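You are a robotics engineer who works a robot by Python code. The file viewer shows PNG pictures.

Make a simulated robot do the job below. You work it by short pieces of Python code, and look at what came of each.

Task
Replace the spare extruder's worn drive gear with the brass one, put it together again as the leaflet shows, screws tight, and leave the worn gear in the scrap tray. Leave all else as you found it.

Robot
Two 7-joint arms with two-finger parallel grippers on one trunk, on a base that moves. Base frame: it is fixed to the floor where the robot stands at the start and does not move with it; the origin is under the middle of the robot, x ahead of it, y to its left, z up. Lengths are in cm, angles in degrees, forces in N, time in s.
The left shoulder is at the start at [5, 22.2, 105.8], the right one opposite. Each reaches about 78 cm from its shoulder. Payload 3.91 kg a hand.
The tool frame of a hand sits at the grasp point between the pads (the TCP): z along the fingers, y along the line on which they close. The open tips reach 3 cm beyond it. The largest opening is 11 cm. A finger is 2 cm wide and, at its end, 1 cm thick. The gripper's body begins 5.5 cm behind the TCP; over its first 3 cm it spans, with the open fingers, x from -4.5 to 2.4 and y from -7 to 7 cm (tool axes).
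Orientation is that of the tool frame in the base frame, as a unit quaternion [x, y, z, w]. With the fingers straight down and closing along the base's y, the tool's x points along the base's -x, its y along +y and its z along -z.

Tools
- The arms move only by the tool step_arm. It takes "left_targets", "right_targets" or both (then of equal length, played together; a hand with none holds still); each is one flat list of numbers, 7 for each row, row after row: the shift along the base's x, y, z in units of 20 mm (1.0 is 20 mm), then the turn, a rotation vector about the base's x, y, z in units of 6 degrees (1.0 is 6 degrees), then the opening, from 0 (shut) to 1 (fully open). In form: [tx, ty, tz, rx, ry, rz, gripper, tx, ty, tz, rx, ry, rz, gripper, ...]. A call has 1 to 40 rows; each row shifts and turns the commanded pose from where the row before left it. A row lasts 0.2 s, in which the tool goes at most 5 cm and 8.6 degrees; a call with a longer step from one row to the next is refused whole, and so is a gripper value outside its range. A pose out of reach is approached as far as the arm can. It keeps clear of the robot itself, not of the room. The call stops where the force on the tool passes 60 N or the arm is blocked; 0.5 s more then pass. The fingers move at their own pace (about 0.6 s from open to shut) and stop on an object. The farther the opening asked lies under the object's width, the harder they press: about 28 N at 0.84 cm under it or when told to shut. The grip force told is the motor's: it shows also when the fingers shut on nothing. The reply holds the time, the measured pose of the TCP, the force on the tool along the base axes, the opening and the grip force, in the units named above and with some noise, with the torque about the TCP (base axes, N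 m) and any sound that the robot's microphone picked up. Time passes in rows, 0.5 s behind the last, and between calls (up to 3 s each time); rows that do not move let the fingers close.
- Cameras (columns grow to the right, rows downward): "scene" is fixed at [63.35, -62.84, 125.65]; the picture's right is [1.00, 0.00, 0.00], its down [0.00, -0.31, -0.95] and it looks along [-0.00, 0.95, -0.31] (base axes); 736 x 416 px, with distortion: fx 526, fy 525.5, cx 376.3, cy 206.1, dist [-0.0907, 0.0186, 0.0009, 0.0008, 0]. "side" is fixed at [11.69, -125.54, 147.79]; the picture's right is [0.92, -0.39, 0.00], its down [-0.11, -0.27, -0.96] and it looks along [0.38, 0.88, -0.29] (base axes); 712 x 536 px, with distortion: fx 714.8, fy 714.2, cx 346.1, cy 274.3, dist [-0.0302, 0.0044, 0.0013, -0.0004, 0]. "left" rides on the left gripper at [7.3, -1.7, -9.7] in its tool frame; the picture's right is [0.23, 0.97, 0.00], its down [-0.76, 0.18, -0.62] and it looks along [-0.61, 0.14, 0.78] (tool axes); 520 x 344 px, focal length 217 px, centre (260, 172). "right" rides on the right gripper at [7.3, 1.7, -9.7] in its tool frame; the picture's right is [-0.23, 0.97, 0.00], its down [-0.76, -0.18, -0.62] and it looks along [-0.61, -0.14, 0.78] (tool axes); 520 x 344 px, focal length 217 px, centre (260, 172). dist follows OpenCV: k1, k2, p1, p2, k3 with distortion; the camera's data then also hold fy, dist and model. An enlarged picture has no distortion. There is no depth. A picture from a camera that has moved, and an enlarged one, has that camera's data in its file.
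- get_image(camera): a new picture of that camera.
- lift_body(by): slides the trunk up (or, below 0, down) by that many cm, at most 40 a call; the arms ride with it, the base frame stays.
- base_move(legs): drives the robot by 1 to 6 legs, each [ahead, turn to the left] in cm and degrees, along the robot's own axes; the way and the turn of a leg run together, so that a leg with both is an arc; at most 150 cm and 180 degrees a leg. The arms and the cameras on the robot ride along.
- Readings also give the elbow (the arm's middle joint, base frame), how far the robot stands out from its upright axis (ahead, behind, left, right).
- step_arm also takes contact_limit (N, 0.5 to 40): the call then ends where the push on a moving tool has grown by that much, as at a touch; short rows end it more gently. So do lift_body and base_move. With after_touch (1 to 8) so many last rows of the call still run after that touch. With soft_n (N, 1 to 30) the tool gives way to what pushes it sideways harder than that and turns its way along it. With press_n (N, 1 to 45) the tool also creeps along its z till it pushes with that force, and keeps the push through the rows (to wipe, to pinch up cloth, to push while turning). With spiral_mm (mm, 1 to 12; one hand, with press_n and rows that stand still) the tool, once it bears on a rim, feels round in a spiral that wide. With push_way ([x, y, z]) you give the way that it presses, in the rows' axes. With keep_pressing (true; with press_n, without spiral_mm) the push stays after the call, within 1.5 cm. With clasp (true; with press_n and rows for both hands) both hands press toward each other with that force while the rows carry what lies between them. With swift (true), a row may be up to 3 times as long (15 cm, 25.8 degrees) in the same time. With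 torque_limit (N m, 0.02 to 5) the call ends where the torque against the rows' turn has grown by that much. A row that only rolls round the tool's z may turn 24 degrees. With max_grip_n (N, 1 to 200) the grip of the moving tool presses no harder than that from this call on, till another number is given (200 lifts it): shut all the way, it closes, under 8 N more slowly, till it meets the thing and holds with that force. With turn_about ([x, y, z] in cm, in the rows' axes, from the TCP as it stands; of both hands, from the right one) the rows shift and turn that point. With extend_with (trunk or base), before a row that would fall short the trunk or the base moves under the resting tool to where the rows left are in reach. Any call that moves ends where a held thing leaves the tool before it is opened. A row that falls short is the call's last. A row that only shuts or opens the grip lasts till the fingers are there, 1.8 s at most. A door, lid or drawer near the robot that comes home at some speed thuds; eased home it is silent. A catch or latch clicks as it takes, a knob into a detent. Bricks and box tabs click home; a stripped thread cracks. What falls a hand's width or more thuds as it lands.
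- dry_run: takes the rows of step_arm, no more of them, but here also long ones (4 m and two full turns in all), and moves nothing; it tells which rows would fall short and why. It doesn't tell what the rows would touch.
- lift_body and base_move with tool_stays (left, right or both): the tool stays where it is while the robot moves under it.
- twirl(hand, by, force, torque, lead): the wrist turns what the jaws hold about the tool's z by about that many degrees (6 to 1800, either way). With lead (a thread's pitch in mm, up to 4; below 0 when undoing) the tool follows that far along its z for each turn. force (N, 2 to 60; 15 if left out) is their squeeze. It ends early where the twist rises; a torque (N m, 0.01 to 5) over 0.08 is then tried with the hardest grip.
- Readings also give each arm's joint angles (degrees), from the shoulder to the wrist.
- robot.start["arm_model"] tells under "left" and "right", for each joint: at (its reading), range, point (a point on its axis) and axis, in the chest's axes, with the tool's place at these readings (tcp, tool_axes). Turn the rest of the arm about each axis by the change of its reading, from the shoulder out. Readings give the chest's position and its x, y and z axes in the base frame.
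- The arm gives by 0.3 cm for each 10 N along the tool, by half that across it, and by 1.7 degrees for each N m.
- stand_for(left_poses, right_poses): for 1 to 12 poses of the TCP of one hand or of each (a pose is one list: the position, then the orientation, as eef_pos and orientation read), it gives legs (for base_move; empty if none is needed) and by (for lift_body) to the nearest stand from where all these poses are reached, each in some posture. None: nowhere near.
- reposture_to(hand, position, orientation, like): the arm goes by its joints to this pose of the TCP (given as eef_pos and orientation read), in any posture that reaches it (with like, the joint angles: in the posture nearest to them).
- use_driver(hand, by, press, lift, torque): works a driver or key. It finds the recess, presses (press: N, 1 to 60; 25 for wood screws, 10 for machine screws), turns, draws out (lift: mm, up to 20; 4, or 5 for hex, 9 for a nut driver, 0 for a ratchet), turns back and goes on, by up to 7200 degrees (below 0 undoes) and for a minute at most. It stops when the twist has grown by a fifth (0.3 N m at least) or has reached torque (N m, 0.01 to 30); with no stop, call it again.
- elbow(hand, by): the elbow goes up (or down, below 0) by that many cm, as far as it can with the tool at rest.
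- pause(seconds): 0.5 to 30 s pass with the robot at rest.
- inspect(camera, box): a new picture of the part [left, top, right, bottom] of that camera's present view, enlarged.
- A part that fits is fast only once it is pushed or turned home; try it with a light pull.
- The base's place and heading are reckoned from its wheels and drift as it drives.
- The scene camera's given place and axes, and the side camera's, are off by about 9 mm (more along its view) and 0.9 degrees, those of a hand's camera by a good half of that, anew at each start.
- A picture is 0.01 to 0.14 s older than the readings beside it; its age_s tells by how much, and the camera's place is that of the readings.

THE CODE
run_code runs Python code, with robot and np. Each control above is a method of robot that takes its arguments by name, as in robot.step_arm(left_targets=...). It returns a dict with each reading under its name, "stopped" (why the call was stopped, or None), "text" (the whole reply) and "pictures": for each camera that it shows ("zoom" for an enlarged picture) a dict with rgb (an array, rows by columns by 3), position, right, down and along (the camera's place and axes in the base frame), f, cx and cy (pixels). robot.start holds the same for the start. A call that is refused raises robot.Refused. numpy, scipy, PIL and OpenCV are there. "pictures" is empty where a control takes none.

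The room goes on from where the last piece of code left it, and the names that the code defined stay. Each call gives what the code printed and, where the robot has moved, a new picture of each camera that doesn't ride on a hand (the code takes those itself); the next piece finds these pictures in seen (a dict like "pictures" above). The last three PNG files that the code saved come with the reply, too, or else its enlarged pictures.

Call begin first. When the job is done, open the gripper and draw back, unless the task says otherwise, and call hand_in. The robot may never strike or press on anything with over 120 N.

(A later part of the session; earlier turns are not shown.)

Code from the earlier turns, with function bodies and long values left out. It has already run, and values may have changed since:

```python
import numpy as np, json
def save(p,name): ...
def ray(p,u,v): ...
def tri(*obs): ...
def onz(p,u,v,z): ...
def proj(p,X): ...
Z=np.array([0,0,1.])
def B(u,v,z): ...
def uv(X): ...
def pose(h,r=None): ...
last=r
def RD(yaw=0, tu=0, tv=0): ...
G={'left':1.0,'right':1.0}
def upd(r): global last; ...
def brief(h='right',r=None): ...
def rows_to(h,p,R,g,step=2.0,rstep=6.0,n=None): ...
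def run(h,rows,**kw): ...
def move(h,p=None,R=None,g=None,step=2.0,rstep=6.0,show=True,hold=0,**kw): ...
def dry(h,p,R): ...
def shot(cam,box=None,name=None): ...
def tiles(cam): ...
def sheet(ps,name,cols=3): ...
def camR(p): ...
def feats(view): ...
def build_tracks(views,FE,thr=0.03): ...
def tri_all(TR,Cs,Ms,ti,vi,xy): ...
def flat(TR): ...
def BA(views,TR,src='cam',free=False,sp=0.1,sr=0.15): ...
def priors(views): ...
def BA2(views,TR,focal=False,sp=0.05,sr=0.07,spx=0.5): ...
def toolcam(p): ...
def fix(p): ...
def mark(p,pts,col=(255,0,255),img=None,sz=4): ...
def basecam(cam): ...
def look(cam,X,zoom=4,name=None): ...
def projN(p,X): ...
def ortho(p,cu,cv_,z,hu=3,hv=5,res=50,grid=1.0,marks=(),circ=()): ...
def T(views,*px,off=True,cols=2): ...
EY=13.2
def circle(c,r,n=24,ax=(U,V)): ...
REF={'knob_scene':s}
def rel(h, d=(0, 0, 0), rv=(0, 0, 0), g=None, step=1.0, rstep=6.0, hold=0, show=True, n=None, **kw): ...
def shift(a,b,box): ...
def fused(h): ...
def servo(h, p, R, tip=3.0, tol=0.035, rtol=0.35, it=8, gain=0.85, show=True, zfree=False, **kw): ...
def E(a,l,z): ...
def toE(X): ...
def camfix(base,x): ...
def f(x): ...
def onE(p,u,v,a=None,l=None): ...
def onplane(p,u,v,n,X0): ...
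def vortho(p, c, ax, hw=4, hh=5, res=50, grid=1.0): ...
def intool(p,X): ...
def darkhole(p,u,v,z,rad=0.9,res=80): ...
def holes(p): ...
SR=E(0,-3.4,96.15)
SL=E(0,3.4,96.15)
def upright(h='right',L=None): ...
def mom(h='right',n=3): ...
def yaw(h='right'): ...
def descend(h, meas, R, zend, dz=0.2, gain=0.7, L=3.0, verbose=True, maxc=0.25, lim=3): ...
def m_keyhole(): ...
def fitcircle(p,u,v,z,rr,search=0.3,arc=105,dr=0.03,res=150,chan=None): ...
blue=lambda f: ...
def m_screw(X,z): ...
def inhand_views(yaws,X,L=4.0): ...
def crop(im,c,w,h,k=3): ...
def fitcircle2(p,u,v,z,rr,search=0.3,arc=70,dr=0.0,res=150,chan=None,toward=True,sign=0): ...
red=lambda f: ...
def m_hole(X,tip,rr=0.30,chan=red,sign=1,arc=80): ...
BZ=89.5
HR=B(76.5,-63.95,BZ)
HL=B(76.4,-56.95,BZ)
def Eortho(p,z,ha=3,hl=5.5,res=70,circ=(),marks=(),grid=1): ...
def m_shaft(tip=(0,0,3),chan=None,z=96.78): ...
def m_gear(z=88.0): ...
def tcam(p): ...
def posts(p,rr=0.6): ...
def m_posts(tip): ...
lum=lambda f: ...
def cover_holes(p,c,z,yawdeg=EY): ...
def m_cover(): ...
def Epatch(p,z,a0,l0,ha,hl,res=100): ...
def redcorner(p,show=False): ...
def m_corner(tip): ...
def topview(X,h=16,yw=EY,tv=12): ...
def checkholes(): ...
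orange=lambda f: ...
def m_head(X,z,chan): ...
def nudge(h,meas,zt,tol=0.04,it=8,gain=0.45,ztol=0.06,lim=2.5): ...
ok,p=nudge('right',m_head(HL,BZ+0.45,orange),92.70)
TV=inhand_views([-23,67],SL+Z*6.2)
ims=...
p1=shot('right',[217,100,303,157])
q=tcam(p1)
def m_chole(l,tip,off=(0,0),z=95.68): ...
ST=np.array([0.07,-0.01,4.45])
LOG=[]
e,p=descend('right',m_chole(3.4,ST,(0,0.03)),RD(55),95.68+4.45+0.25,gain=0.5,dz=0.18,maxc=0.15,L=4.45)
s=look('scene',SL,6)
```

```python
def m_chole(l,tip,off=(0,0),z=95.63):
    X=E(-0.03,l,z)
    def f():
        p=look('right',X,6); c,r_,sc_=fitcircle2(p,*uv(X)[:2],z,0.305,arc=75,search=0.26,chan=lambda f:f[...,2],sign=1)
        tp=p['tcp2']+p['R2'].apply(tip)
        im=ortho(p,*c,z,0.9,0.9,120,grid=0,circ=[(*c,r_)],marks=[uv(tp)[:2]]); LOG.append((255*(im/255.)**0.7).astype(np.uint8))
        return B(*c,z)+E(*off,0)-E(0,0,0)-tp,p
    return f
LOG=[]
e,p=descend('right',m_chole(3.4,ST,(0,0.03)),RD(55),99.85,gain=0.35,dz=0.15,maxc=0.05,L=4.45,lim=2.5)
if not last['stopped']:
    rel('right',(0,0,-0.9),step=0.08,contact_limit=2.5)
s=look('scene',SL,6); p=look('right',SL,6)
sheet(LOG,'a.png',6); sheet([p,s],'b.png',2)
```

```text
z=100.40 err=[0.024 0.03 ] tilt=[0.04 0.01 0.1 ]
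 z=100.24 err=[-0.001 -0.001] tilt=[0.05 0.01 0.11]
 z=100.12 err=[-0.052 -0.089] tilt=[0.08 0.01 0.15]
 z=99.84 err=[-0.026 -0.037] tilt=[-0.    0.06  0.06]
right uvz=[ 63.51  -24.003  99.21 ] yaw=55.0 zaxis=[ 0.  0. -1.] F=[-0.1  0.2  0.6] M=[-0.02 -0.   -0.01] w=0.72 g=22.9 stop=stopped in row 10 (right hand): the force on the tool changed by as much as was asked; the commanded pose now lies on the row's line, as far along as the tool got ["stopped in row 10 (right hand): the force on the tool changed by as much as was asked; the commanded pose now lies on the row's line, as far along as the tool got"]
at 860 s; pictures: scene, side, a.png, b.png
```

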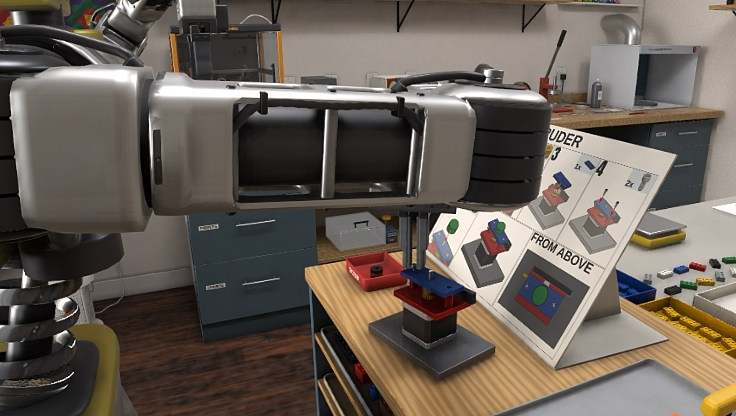

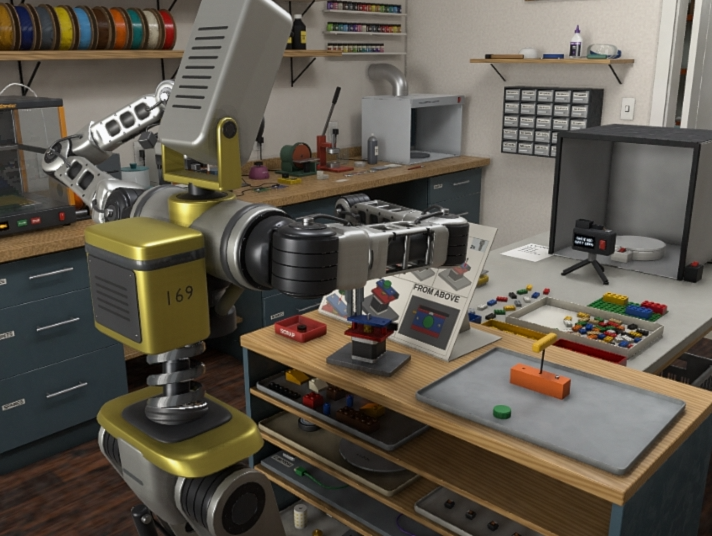

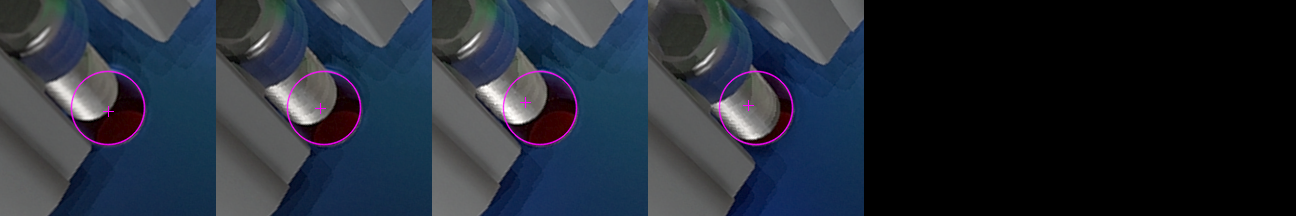

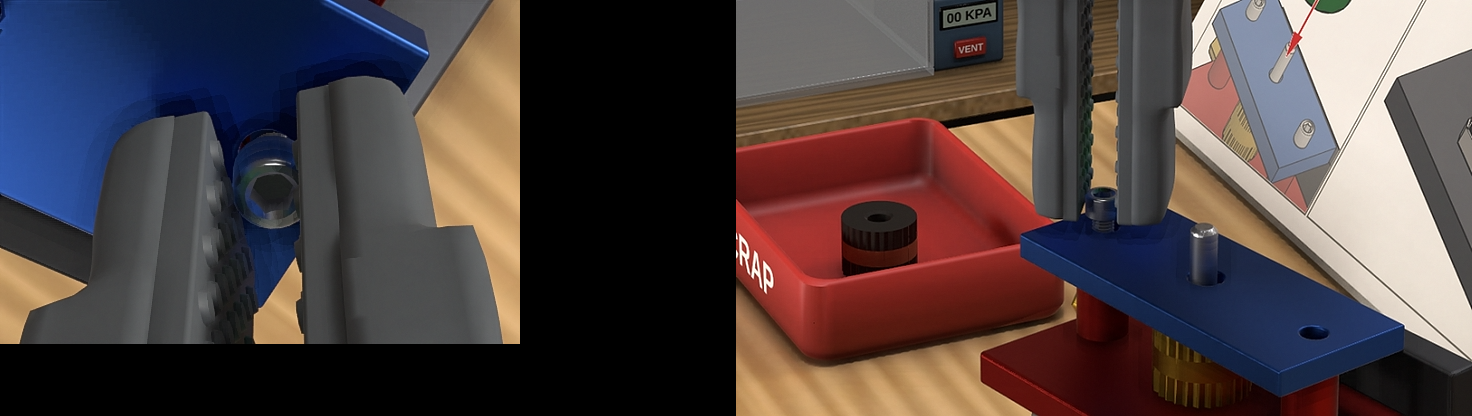

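```python
def start_screw(tipxy,total=250):
    t,R=pose('right'); ab=R.apply([tipxy[0],tipxy[1],0])
    n=int(np.ceil(total/8))
    r=run('right',[[0,0,0,0,0,-total/n/6,0.0]]*n+[[0]*6+[0.0]],press_n=3,torque_limit=0.15,turn_about=[float(a) for a in ab]); brief()
start_screw(ST)
s=look('scene',SL,6); p=look('right',SL,6)
z0=last['right_eef_pos'][2]
for i in range(3):
    rel('right',(0,0,0.1),hold=2,contact_limit=4)
    if last['stopped'] or last['right_mean force'][2]<-1.5: break
s2=look('scene',SL,6)
sheet([p,s,s2],'b.png',2); print(last['right_joint angles'])
```

```text
right uvz=[ 63.351 -24.121  99.13 ] yaw=164.9 zaxis=[-0.001  0.004 -1.   ] F=[0.3 0.6 2.7] M=[0.   0.01 0.05] w=0.72 g=23.2 stop=None 
right uvz=[ 63.351 -24.121  99.13 ] yaw=164.9 zaxis=[-0.001  0.004 -1.   ] F=[0.2 0.2 0.5] M=[ 0.01  0.03 -0.05] w=0.72 g=22.7 stop=None 
right uvz=[ 63.351 -24.121  99.13 ] yaw=164.9 zaxis=[-0.002  0.005 -1.   ] F=[-2.6  1.2 -2.8] M=[0.01 0.1  0.03] w=0.72 g=23.5 stop=None 
[78.0, 5.4, -80.4, 83.5, -102.7, 96.8, 90.7]
at 868 s; pictures: scene, side, b.png
```

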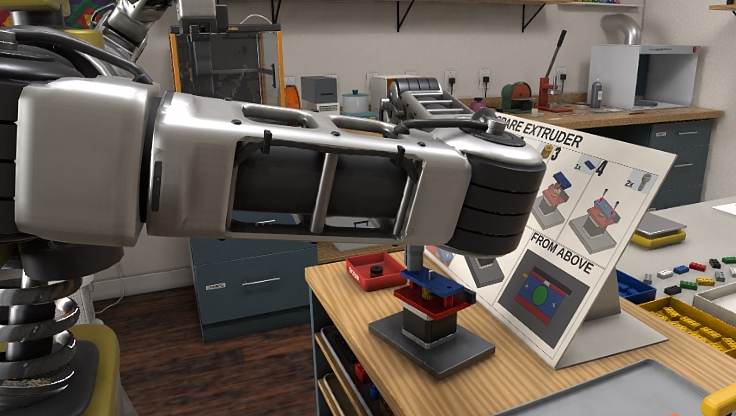

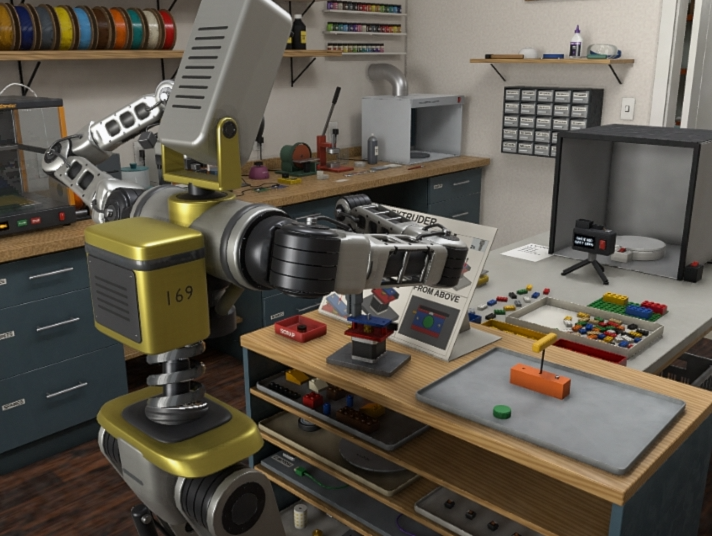

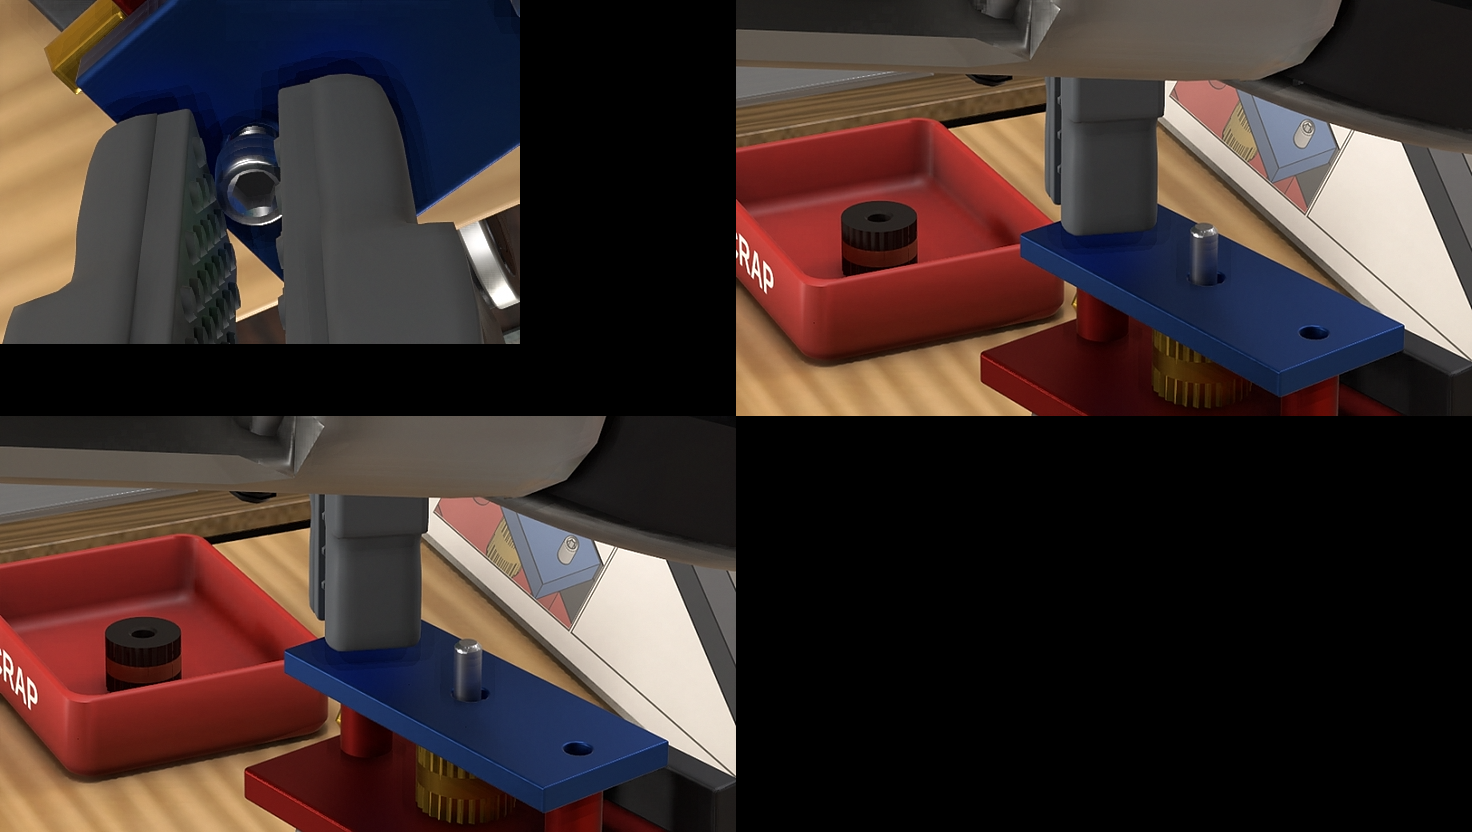

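```python
rel('right',(0,0,-0.1),show=False)
rel('right',g=0.18,hold=3)
rel('right',(0,0,1.5),step=0.5,show=False)
r=upd(robot.elbow(hand='right',by=7)); print(uv(r['right_elbow']))
rel('right',rv=(0,0,180),rstep=8,show=False)
move('right',SL+Z*4.1,RD(EY),hold=1)
LOG=[]
e,p=descend('right',m_head(SL,96.42,blue),RD(EY),99.05,gain=0.5,dz=0.2)
ok,p=nudge('right',m_head(SL,96.42,blue),99.03,tol=0.05,it=4)
s0=look('scene',SL,6)
r=upd(robot.twirl(hand='right',by=720,force=15,lead=0.8)); brief()
s1=look('scene',SL,6); p1=look('right',SL,5)
sheet([s0,s1,LOG[-1],p1],'a.png',2)
```

```text
right uvz=[ 63.494 -24.246  99.12 ] yaw=164.9 zaxis=[-0.002  0.005 -1.   ] F=[-0.6  0.2 -0.5] M=[ 0.   -0.02 -0.01] w=1.94 g=0.1 stop=None 
[ 55.017 -51.664 122.6  ]
right uvz=[ 63.445 -24.182 100.5  ] yaw=13.0 zaxis=[-0.005 -0.006 -1.   ] F=[ 0.5  0.8 -0.4] M=[ 0.01 -0.    0.04] w=1.94 g=0.1 stop=None 
 z=100.47 err=[0.091 0.043] tilt=[ 0.26 -0.22  0.19]
 z=100.34 err=[0.04  0.022] tilt=[ 0.18 -0.24  0.3 ]
 z=100.08 err=[-0.054  0.056] tilt=[ 0.28 -0.24  0.38]
 z=99.86 err=[-0.07  -0.043] tilt=[-0.23 -0.02 -0.18]
 z=99.58 err=[-0.055  0.052] tilt=[-0.23 -0.01 -0.17]
 z=99.24 err=[0.057 0.026] tilt=[-0.23 -0.04 -0.16]
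 z=99.08 err=[-0.043 -0.022] tilt=[-0.18 -0.05 -0.18]
  z=99.08 err tool xy=[ 0.047 -0.012]
right uvz=[ 63.331 -24.221  98.98 ] yaw=-167.1 zaxis=[-0.004  0.002 -1.   ] F=[ 0.1  0.1 -0.1] M=[ 0.01  0.01 -0.01] w=1.39 g=0.1 stop=None ['fingers rolled: 720.0', 'strokes: 5']
at 918 s; pictures: scene, side, a.png
```

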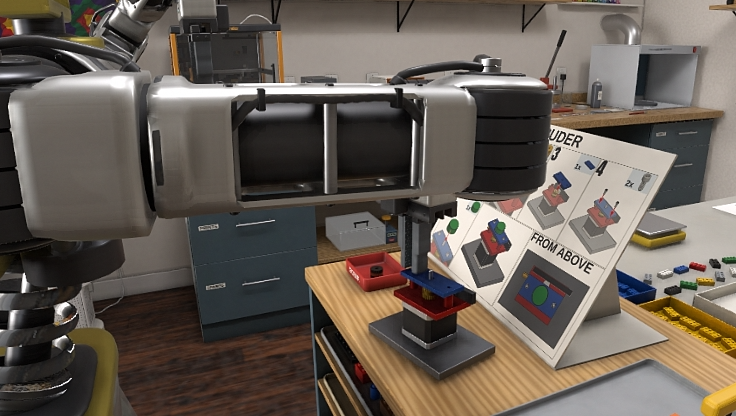

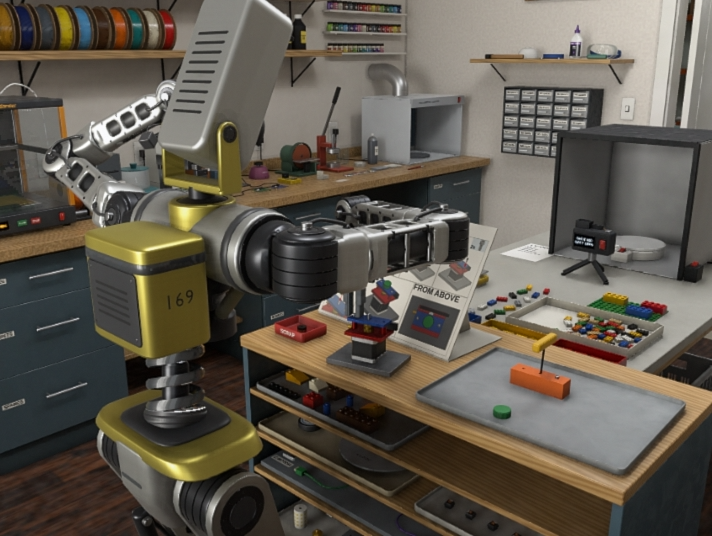

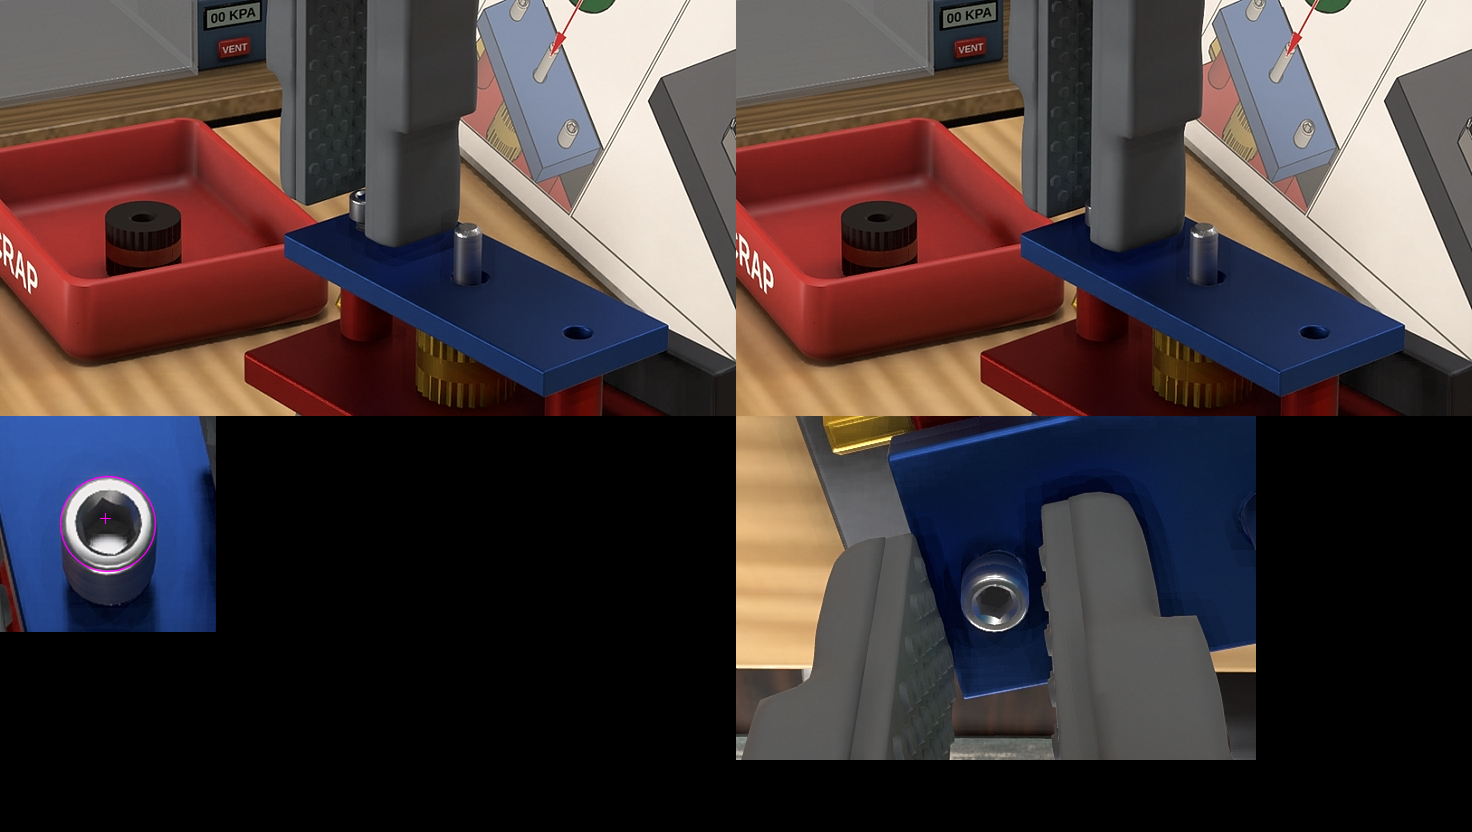

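```python
G['right']=0.17
rel('right',(0,0,4.5),step=0.8,show=False)
rel('right',rv=(0,0,150),rstep=8,show=False)
ims,P=checkholes()
s=look('scene',E(0,0,95.5),6)
sheet(ims,'a.png',2); save(s,'b.png')
```

```text
[  0.073   3.356 111.806]
[ -0.179  -3.48  111.769]
at 926 s; pictures: scene, side, a.png, b.png
```

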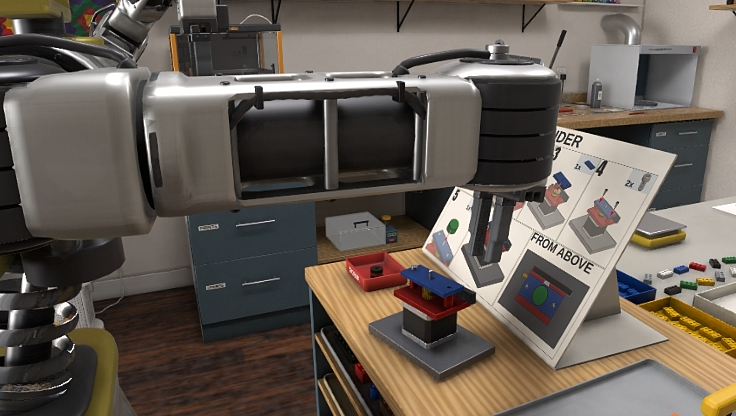

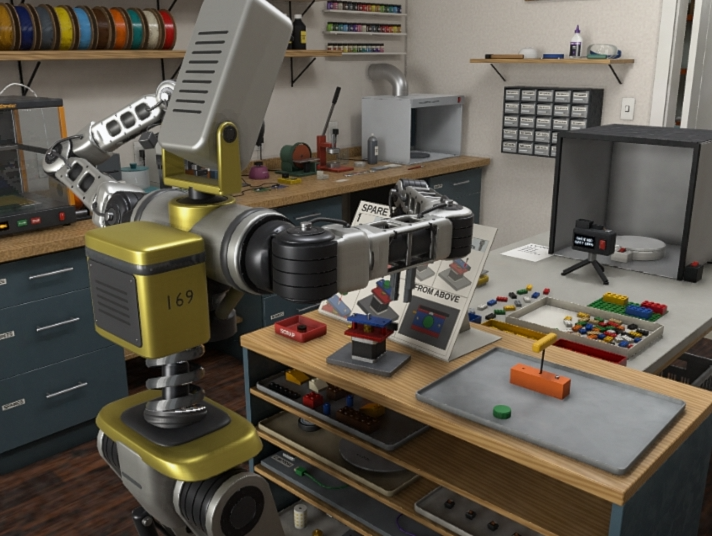

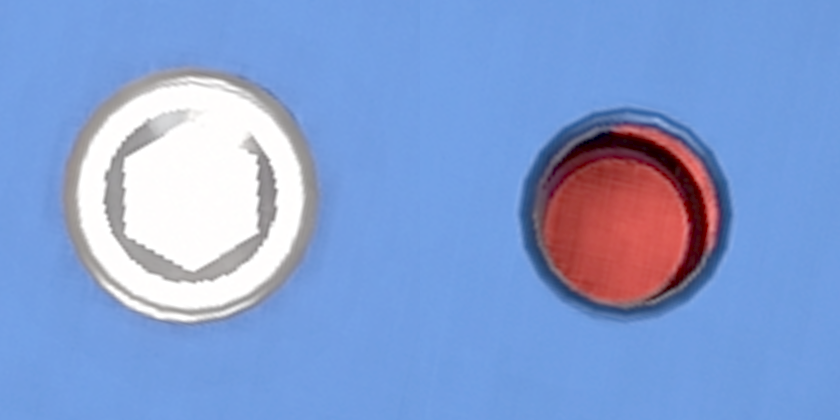

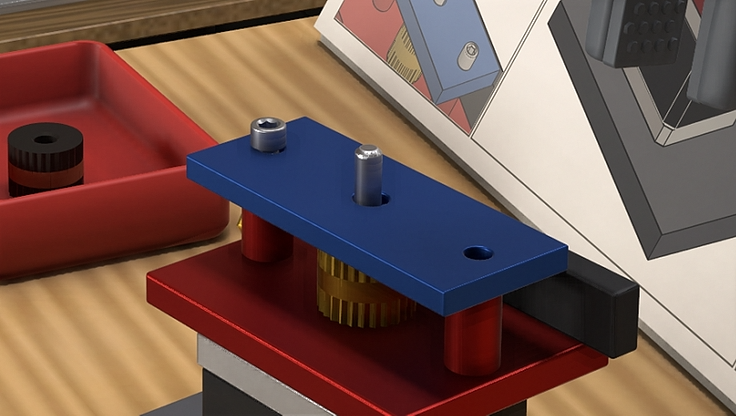

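```python
move('right',E(0,-4,106),RD(-45),g=0.17,show=False)
move('right',B(70,-58,106),RD(-135),show=False)
rel('right',rv=(0,0,-135),rstep=8,show=False)
move('right',HR+Z*14,RD(90),show=False); print(last['right_joint angles'])
move('right',HR+Z*5.6,RD(90),step=1,hold=1,contact_limit=4)
LOG=[]
e,p=descend('right',m_head(HR,BZ+0.45,orange),RD(90),92.78,gain=0.5,dz=0.25,maxc=0.15,lim=2.5)
ok,p=nudge('right',m_head(HR,BZ+0.45,orange),92.72)
brief(); print(ok)
sheet(LOG,'a.png',6)
```

```text
[90.2, 43.3, -87.7, 59.1, -91.0, 92.1, 105.0]
right uvz=[ 76.559 -63.795  95.48 ] yaw=90.0 zaxis=[ 0.002  0.001 -1.   ] F=[-0.4 -0.5  0.4] M=[-0.02 -0.01  0.02] w=1.88 g=0.0 stop=None 
 z=95.47 err=[-0.142 -0.096] tilt=[-0.1   0.05 -0.12]
 z=95.17 err=[-0.147 -0.105] tilt=[-0.06  0.07 -0.07]
 z=94.92 err=[-0.066  0.078] tilt=[-0.06  0.1  -0.08]
 z=94.58 err=[-0.083  0.031] tilt=[-0.08  0.08 -0.11]
 z=94.37 err=[-0.006 -0.086] tilt=[-0.05  0.09 -0.15]
 z=94.06 err=[ 0.002 -0.092] tilt=[-0.03  0.11 -0.09]
 z=93.91 err=[0.038 0.019] tilt=[-0.08  0.15 -0.12]
 z=93.64 err=[-0.005 -0.105] tilt=[-0.06  0.13 -0.08]
 z=93.41 err=[0.04  0.074] tilt=[-0.06  0.12 -0.06]
 z=93.20 err=[0.046 0.079] tilt=[-0.04  0.08 -0.03]
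 z=92.89 err=[-0.086  0.022] tilt=[-0.09  0.07 -0.07]
 z=92.74 err=[-0.011  0.013] tilt=[-0.03  0.06 -0.1 ]
  z=92.74 err tool xy=[-0.013  0.011]
right uvz=[ 76.585 -63.915  92.84 ] yaw=90.0 zaxis=[ 0.002  0.001 -1.   ] F=[-0.2 -0.2  0.4] M=[-0.04  0.01 -0.03] w=1.88 g=0.0 stop=None 
True
at 948 s; pictures: scene, side, a.png
```

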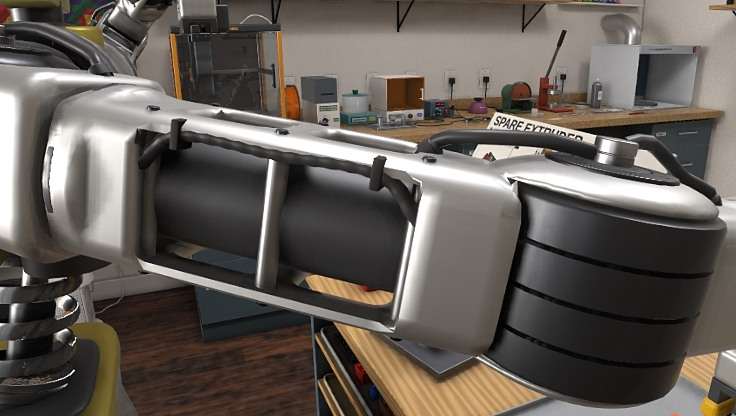

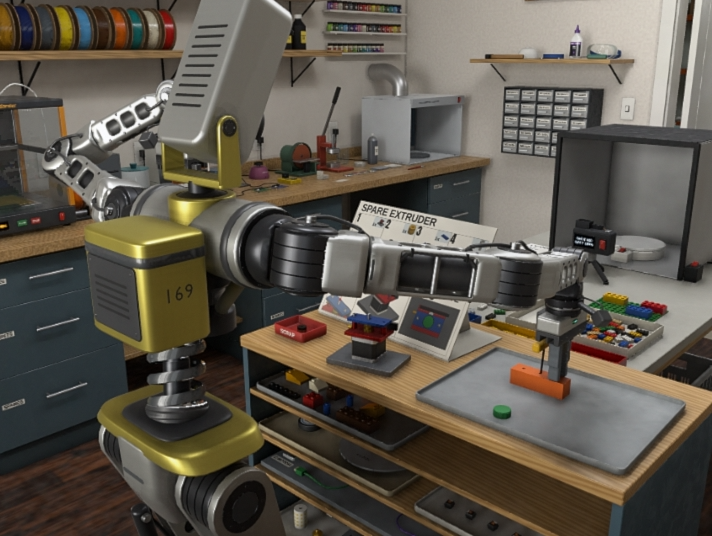

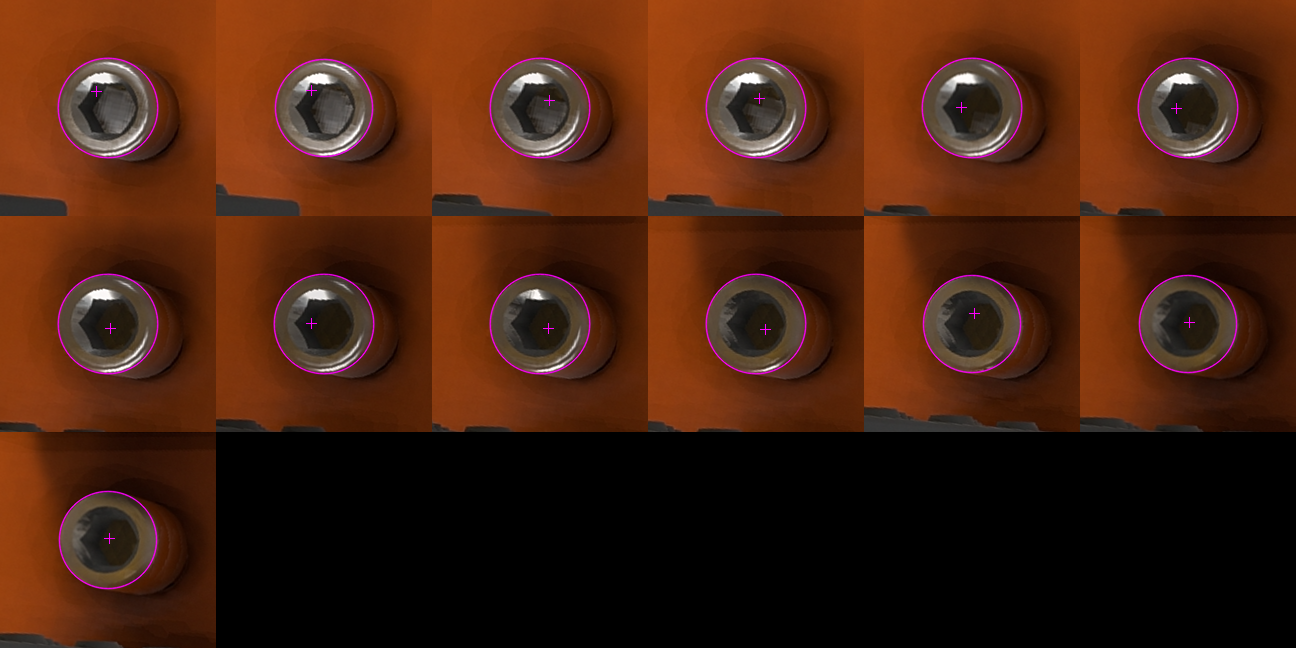

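```python
rel('right',g=0.0,hold=4,max_grip_n=20)
rel('right',(0,0,1.6),step=0.2,contact_limit=4)
p2=shot('right',[217,115,303,172]); s=look('side',HR+Z*2,6)
sheet([mark(toolcam(p2),[[0,0,z] for z in(2.3,3,4)]),s],'a.png',2)
```

```text
right uvz=[ 76.583 -63.893  92.86 ] yaw=90.0 zaxis=[ 0.003 -0.001 -1.   ] F=[-0.2 -0.3  0.2] M=[-0.02  0.01  0.01] w=0.65 g=22.4 stop=None 
right uvz=[ 76.453 -63.892  94.48 ] yaw=90.0 zaxis=[ 0.002  0.001 -1.   ] F=[ 0.7  0.4 -0.3] M=[ 0.01 -0.    0.03] w=0.65 g=23.0 stop=None
at 952 s; pictures: scene, side, a.png
```

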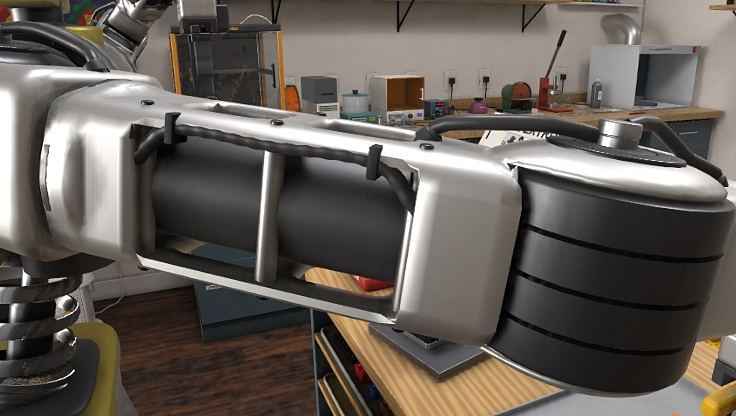

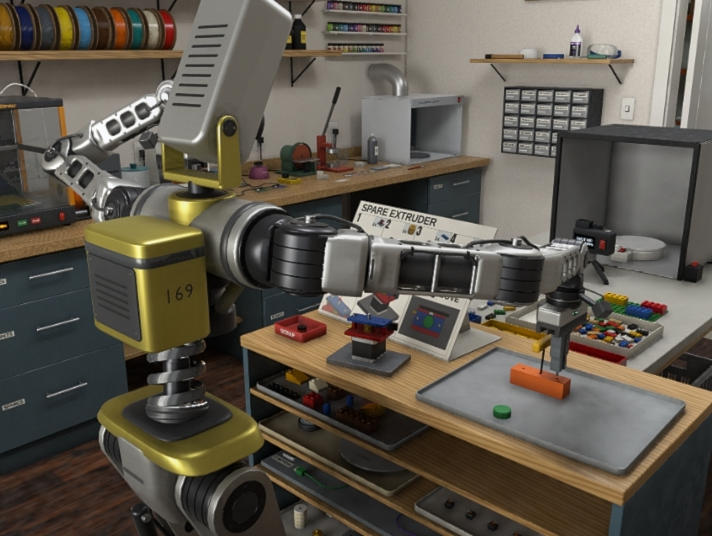

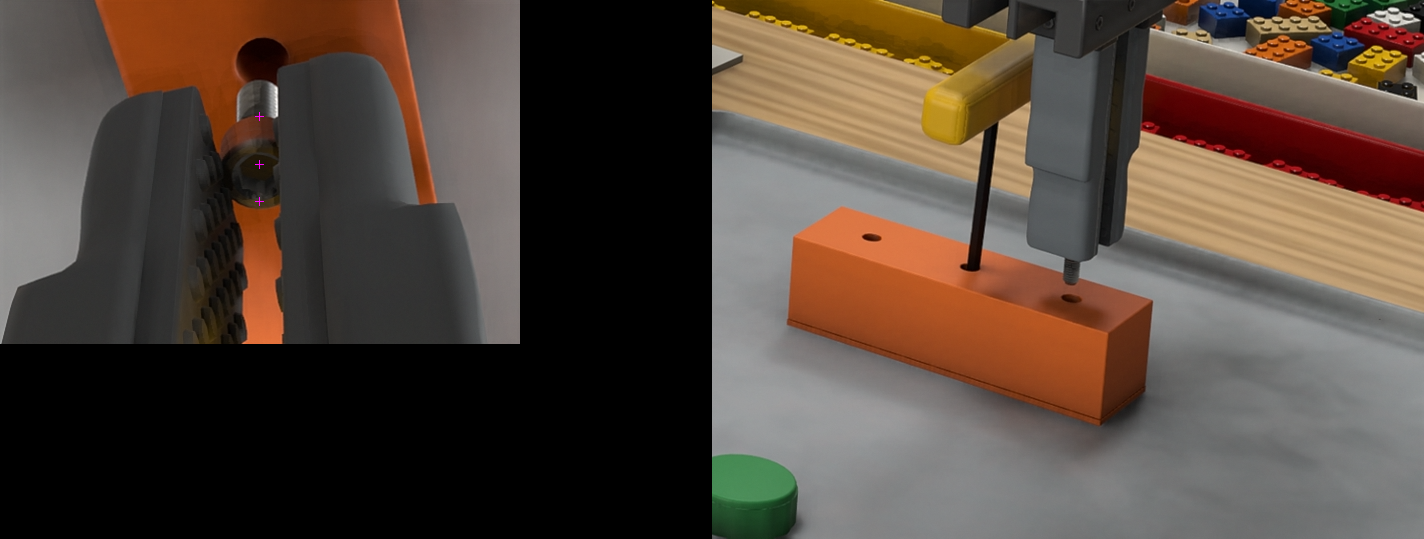

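```python
rel('right',(0,0,10),step=1.2,show=False)
move('right',B(70,-58,106),RD(90),show=False)
rel('right',rv=(0,0,180),rstep=7,show=False)
move('right',SR+Z*9,RD(-45),show=False)
TV=inhand_views([-23,67],SR+Z*6.2)
ims=[crop(mark(s,[s['hand'][0]+s['hand'][1].apply([0,0,z]) for z in(2,3,4)],sz=2),proj(s,s['hand'][0]-Z*3.3),170,170) for s in TV]
move('right',SR+Z*6.0,RD(55),hold=1); print(last['right_joint angles'])
p1=shot('right',[217,100,303,157]); q=tcam(p1)
sheet(ims+[mark(toolcam(p1),[[0,0,z] for z in(2.7,3.2,4.4)])],'a.png',3)
```

```text
right uvz=[ 65.001 -30.959 102.35 ] yaw=54.9 zaxis=[ 0.002 -0.001 -1.   ] F=[-0.5 -0.2 -0.7] M=[-0.01  0.01  0.  ] w=0.64 g=22.9 stop=None 
[87.1, 17.2, -88.8, 89.6, -93.0, 90.4, -163.3]
at 970 s; pictures: scene, side, a.png
```

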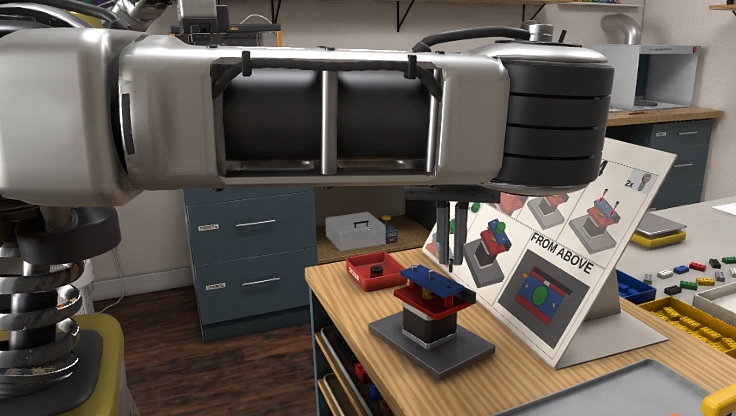

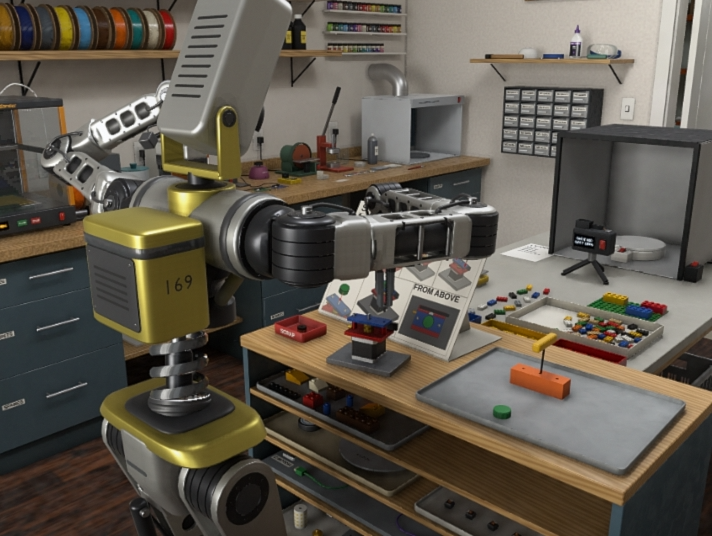

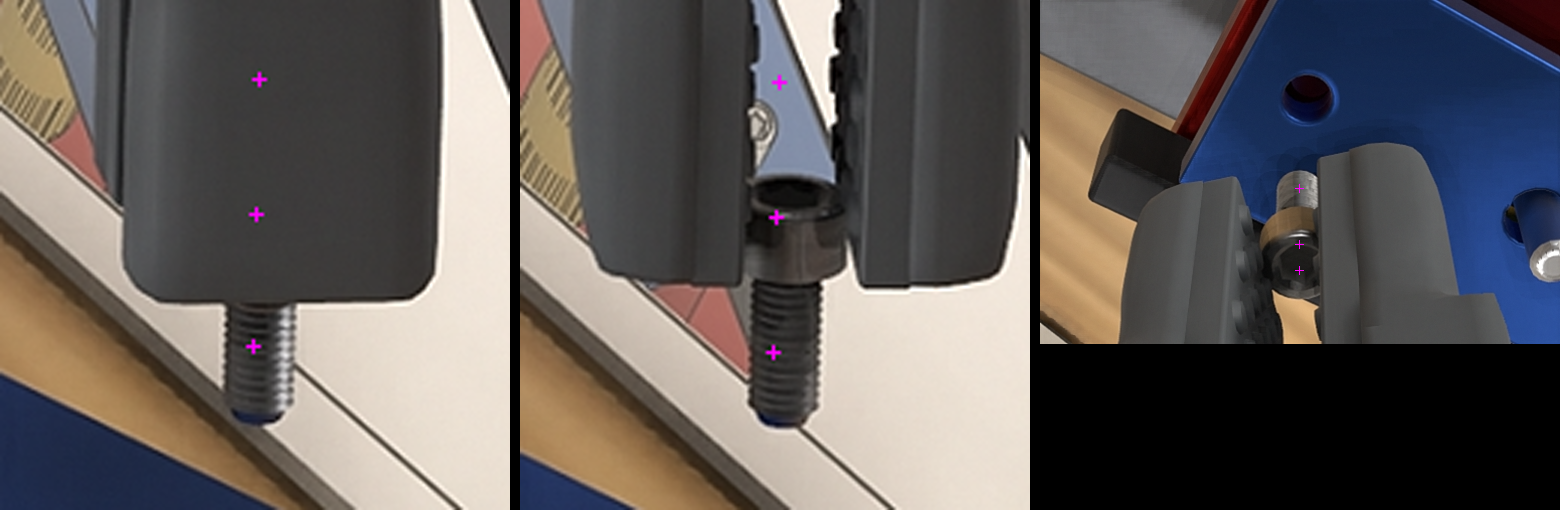

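```python
ST=np.array([0.05,-0.01,4.47]); LOG=[]
e,p=descend('right',m_chole(-3.4,ST,(-0.03,0.03)),RD(55),95.68+4.47+0.3,gain=0.5,dz=0.18,maxc=0.15,L=4.47)
e,p=descend('right',m_chole(-3.4,ST,(-0.03,0.03)),RD(55),99.88,gain=0.35,dz=0.15,maxc=0.05,L=4.47,lim=2.5)
if not last['stopped']:
    rel('right',(0,0,-0.9),step=0.08,contact_limit=2.5)
s=look('scene',SR,6); p=look('right',SR,6)
sheet(LOG,'a.png',6); sheet([p,s],'b.png',2)
```

```text
z=102.35 err=[-0.087  0.142] tilt=[0.12 0.15 0.05]
 z=102.06 err=[-0.157  0.097] tilt=[ 0.15  0.16 -0.03]
 z=101.89 err=[-0.001  0.053] tilt=[ 0.16  0.25 -0.15]
 z=101.67 err=[-0.047 -0.077] tilt=[ 0.18  0.18 -0.14]
 z=101.59 err=[0.037 0.082] tilt=[ 0.14  0.2  -0.13]
 z=101.44 err=[0.112 0.063] tilt=[ 0.18  0.22 -0.14]
 z=101.23 err=[0.088 0.058] tilt=[ 0.21  0.24 -0.11]
 z=101.11 err=[ 0.088 -0.002] tilt=[ 0.11  0.19 -0.13]
 z=100.81 err=[-0.066 -0.066] tilt=[ 0.12  0.15 -0.1 ]
 z=100.61 err=[-0.055 -0.073] tilt=[ 0.17  0.21 -0.14]
 z=100.41 err=[-0.058 -0.07 ] tilt=[ 0.15  0.19 -0.11]
 z=100.41 err=[-0.058 -0.07 ] tilt=[ 0.15  0.19 -0.11]
 z=100.20 err=[-0.016  0.014] tilt=[ 0.13  0.22 -0.11]
 z=100.19 err=[ 0.122 -0.004] tilt=[ 0.11  0.28 -0.14]
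 z=99.94 err=[0.2   0.063] tilt=[ 0.13  0.22 -0.16]
 z=99.84 err=[-0.028  0.027] tilt=[ 0.14  0.21 -0.13]
right uvz=[ 65.061 -30.843  99.36 ] yaw=55.1 zaxis=[ 0.003 -0.003 -1.   ] F=[ 0.5 -0.4  2.2] M=[-0.    0.04  0.01] w=0.64 g=22.1 stop=stopped in row 9 (right hand): the force on the tool changed by as much as was asked; the commanded pose now lies on the row's line, as far along as the tool got ["stopped in row 9 (right hand): the force on the tool changed by as much as was asked; the commanded pose now lies on the row's line, as far along as the tool got"]
at 981 s; pictures: scene, side, a.png, b.png
```

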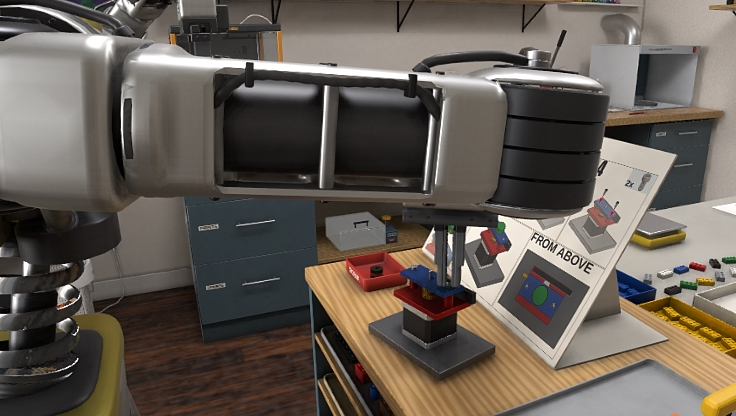

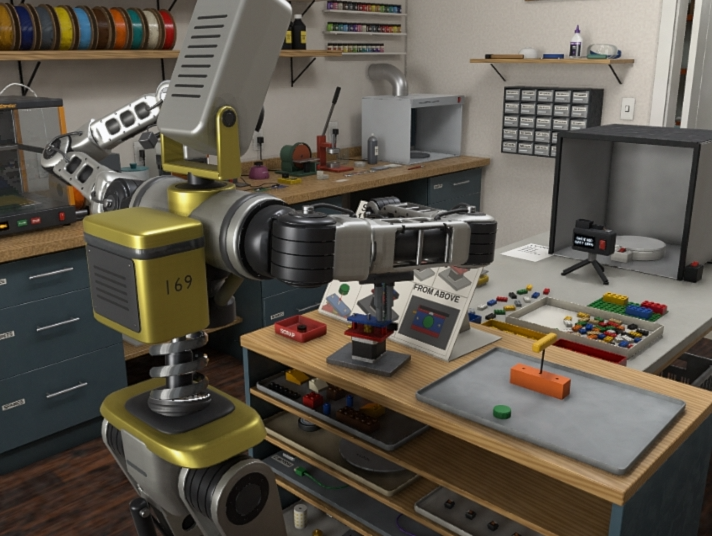

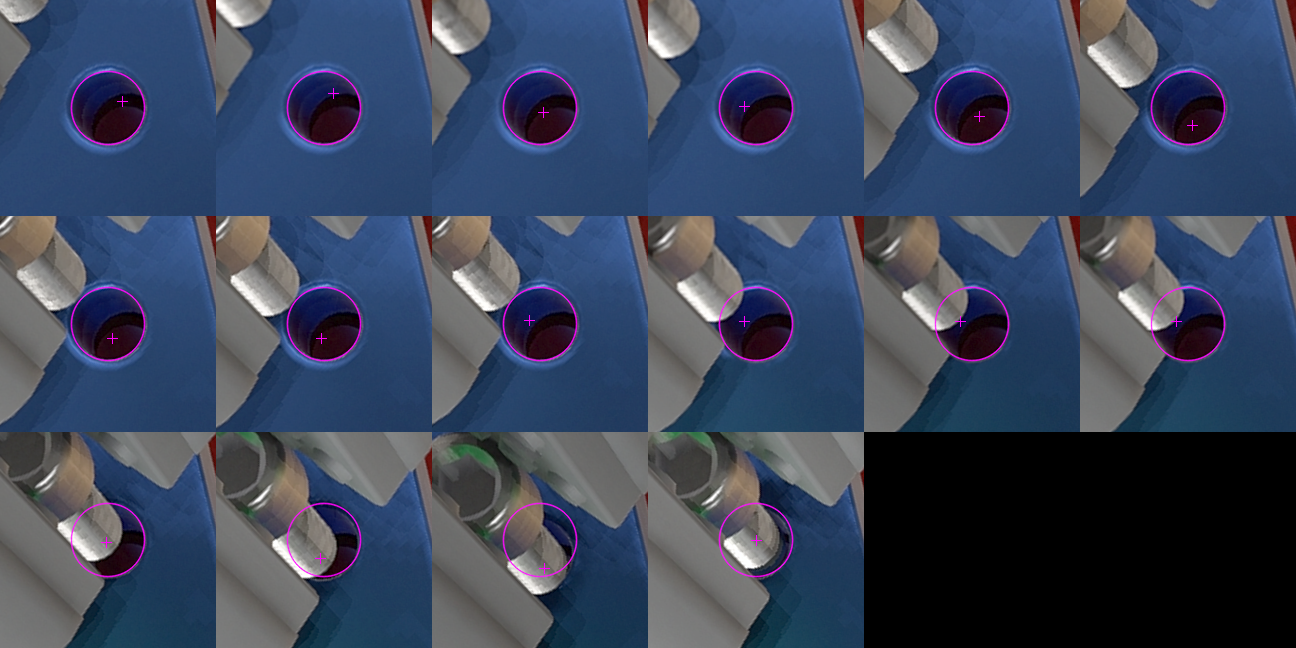

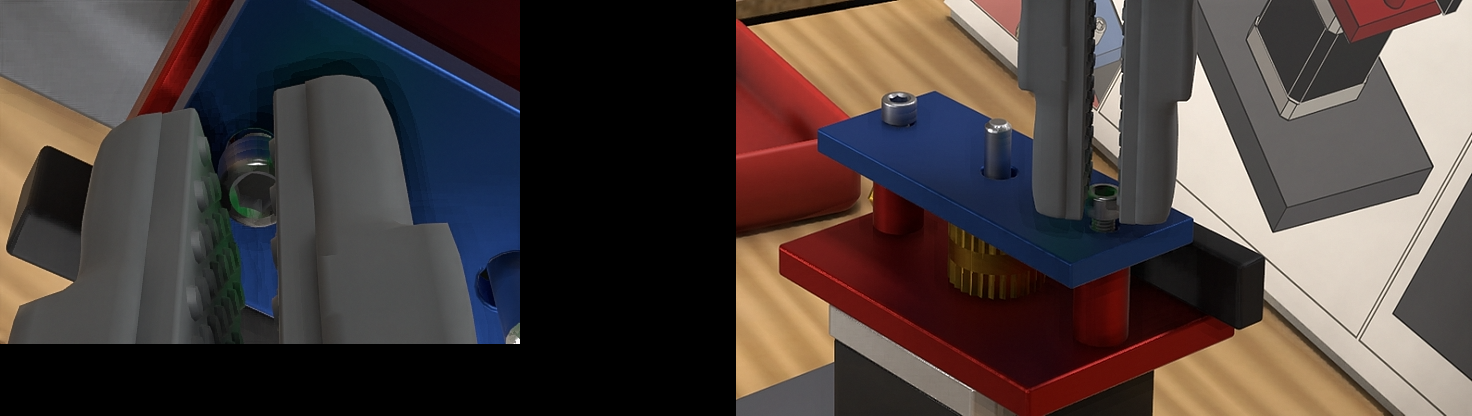

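```python
print(uv(fused('right')[0]))
start_screw(ST)
s=look('scene',SR,6); p=look('right',SR,6)
for i in range(4):
    rel('right',(0,0,0.1),hold=2,contact_limit=4)
    if last['stopped'] or last['right_mean force'][2]<-1.5: break
NP=i
s2=look('scene',SR,6)
sheet([p,s,s2],'b.png',2); print(last['right_joint angles'])
```

```text
[ 65.018 -30.867  99.358]
right uvz=[ 65.002 -30.905  99.4  ] yaw=164.9 zaxis=[ 0.001  0.008 -1.   ] F=[0.1 0.9 1.9] M=[ 0.01  0.03 -0.01] w=0.65 g=22.7 stop=None 
right uvz=[ 65.002 -30.905  99.4  ] yaw=165.1 zaxis=[ 0.004  0.007 -1.   ] F=[1.4 2.1 2.4] M=[ 0.05 -0.03  0.  ] w=0.64 g=21.8 stop=None 
right uvz=[ 65.002 -30.905  99.4  ] yaw=165.1 zaxis=[ 0.004  0.007 -1.   ] F=[1.9 2.4 0.6] M=[ 0.06 -0.01  0.  ] w=0.64 g=22.9 stop=None 
right uvz=[ 65.002 -30.905  99.4  ] yaw=165.1 zaxis=[ 0.004  0.007 -1.   ] F=[ 1.7  3.4 -3.4] M=[ 0.04 -0.06  0.04] w=0.64 g=22.5 stop=stopped in row 3 (right hand): the force on the tool changed by as much as was asked; the commanded pose now lies on the row's line, as far along as the tool got ["stopped in row 3 (right hand): the force on the tool changed by as much as was asked; the commanded pose now lies on the row's line, as far along as the tool got"]
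[76.0, 16.8, -80.1, 89.6, -103.5, 95.1, 85.2]
at 990 s; pictures: scene, side, b.png
```

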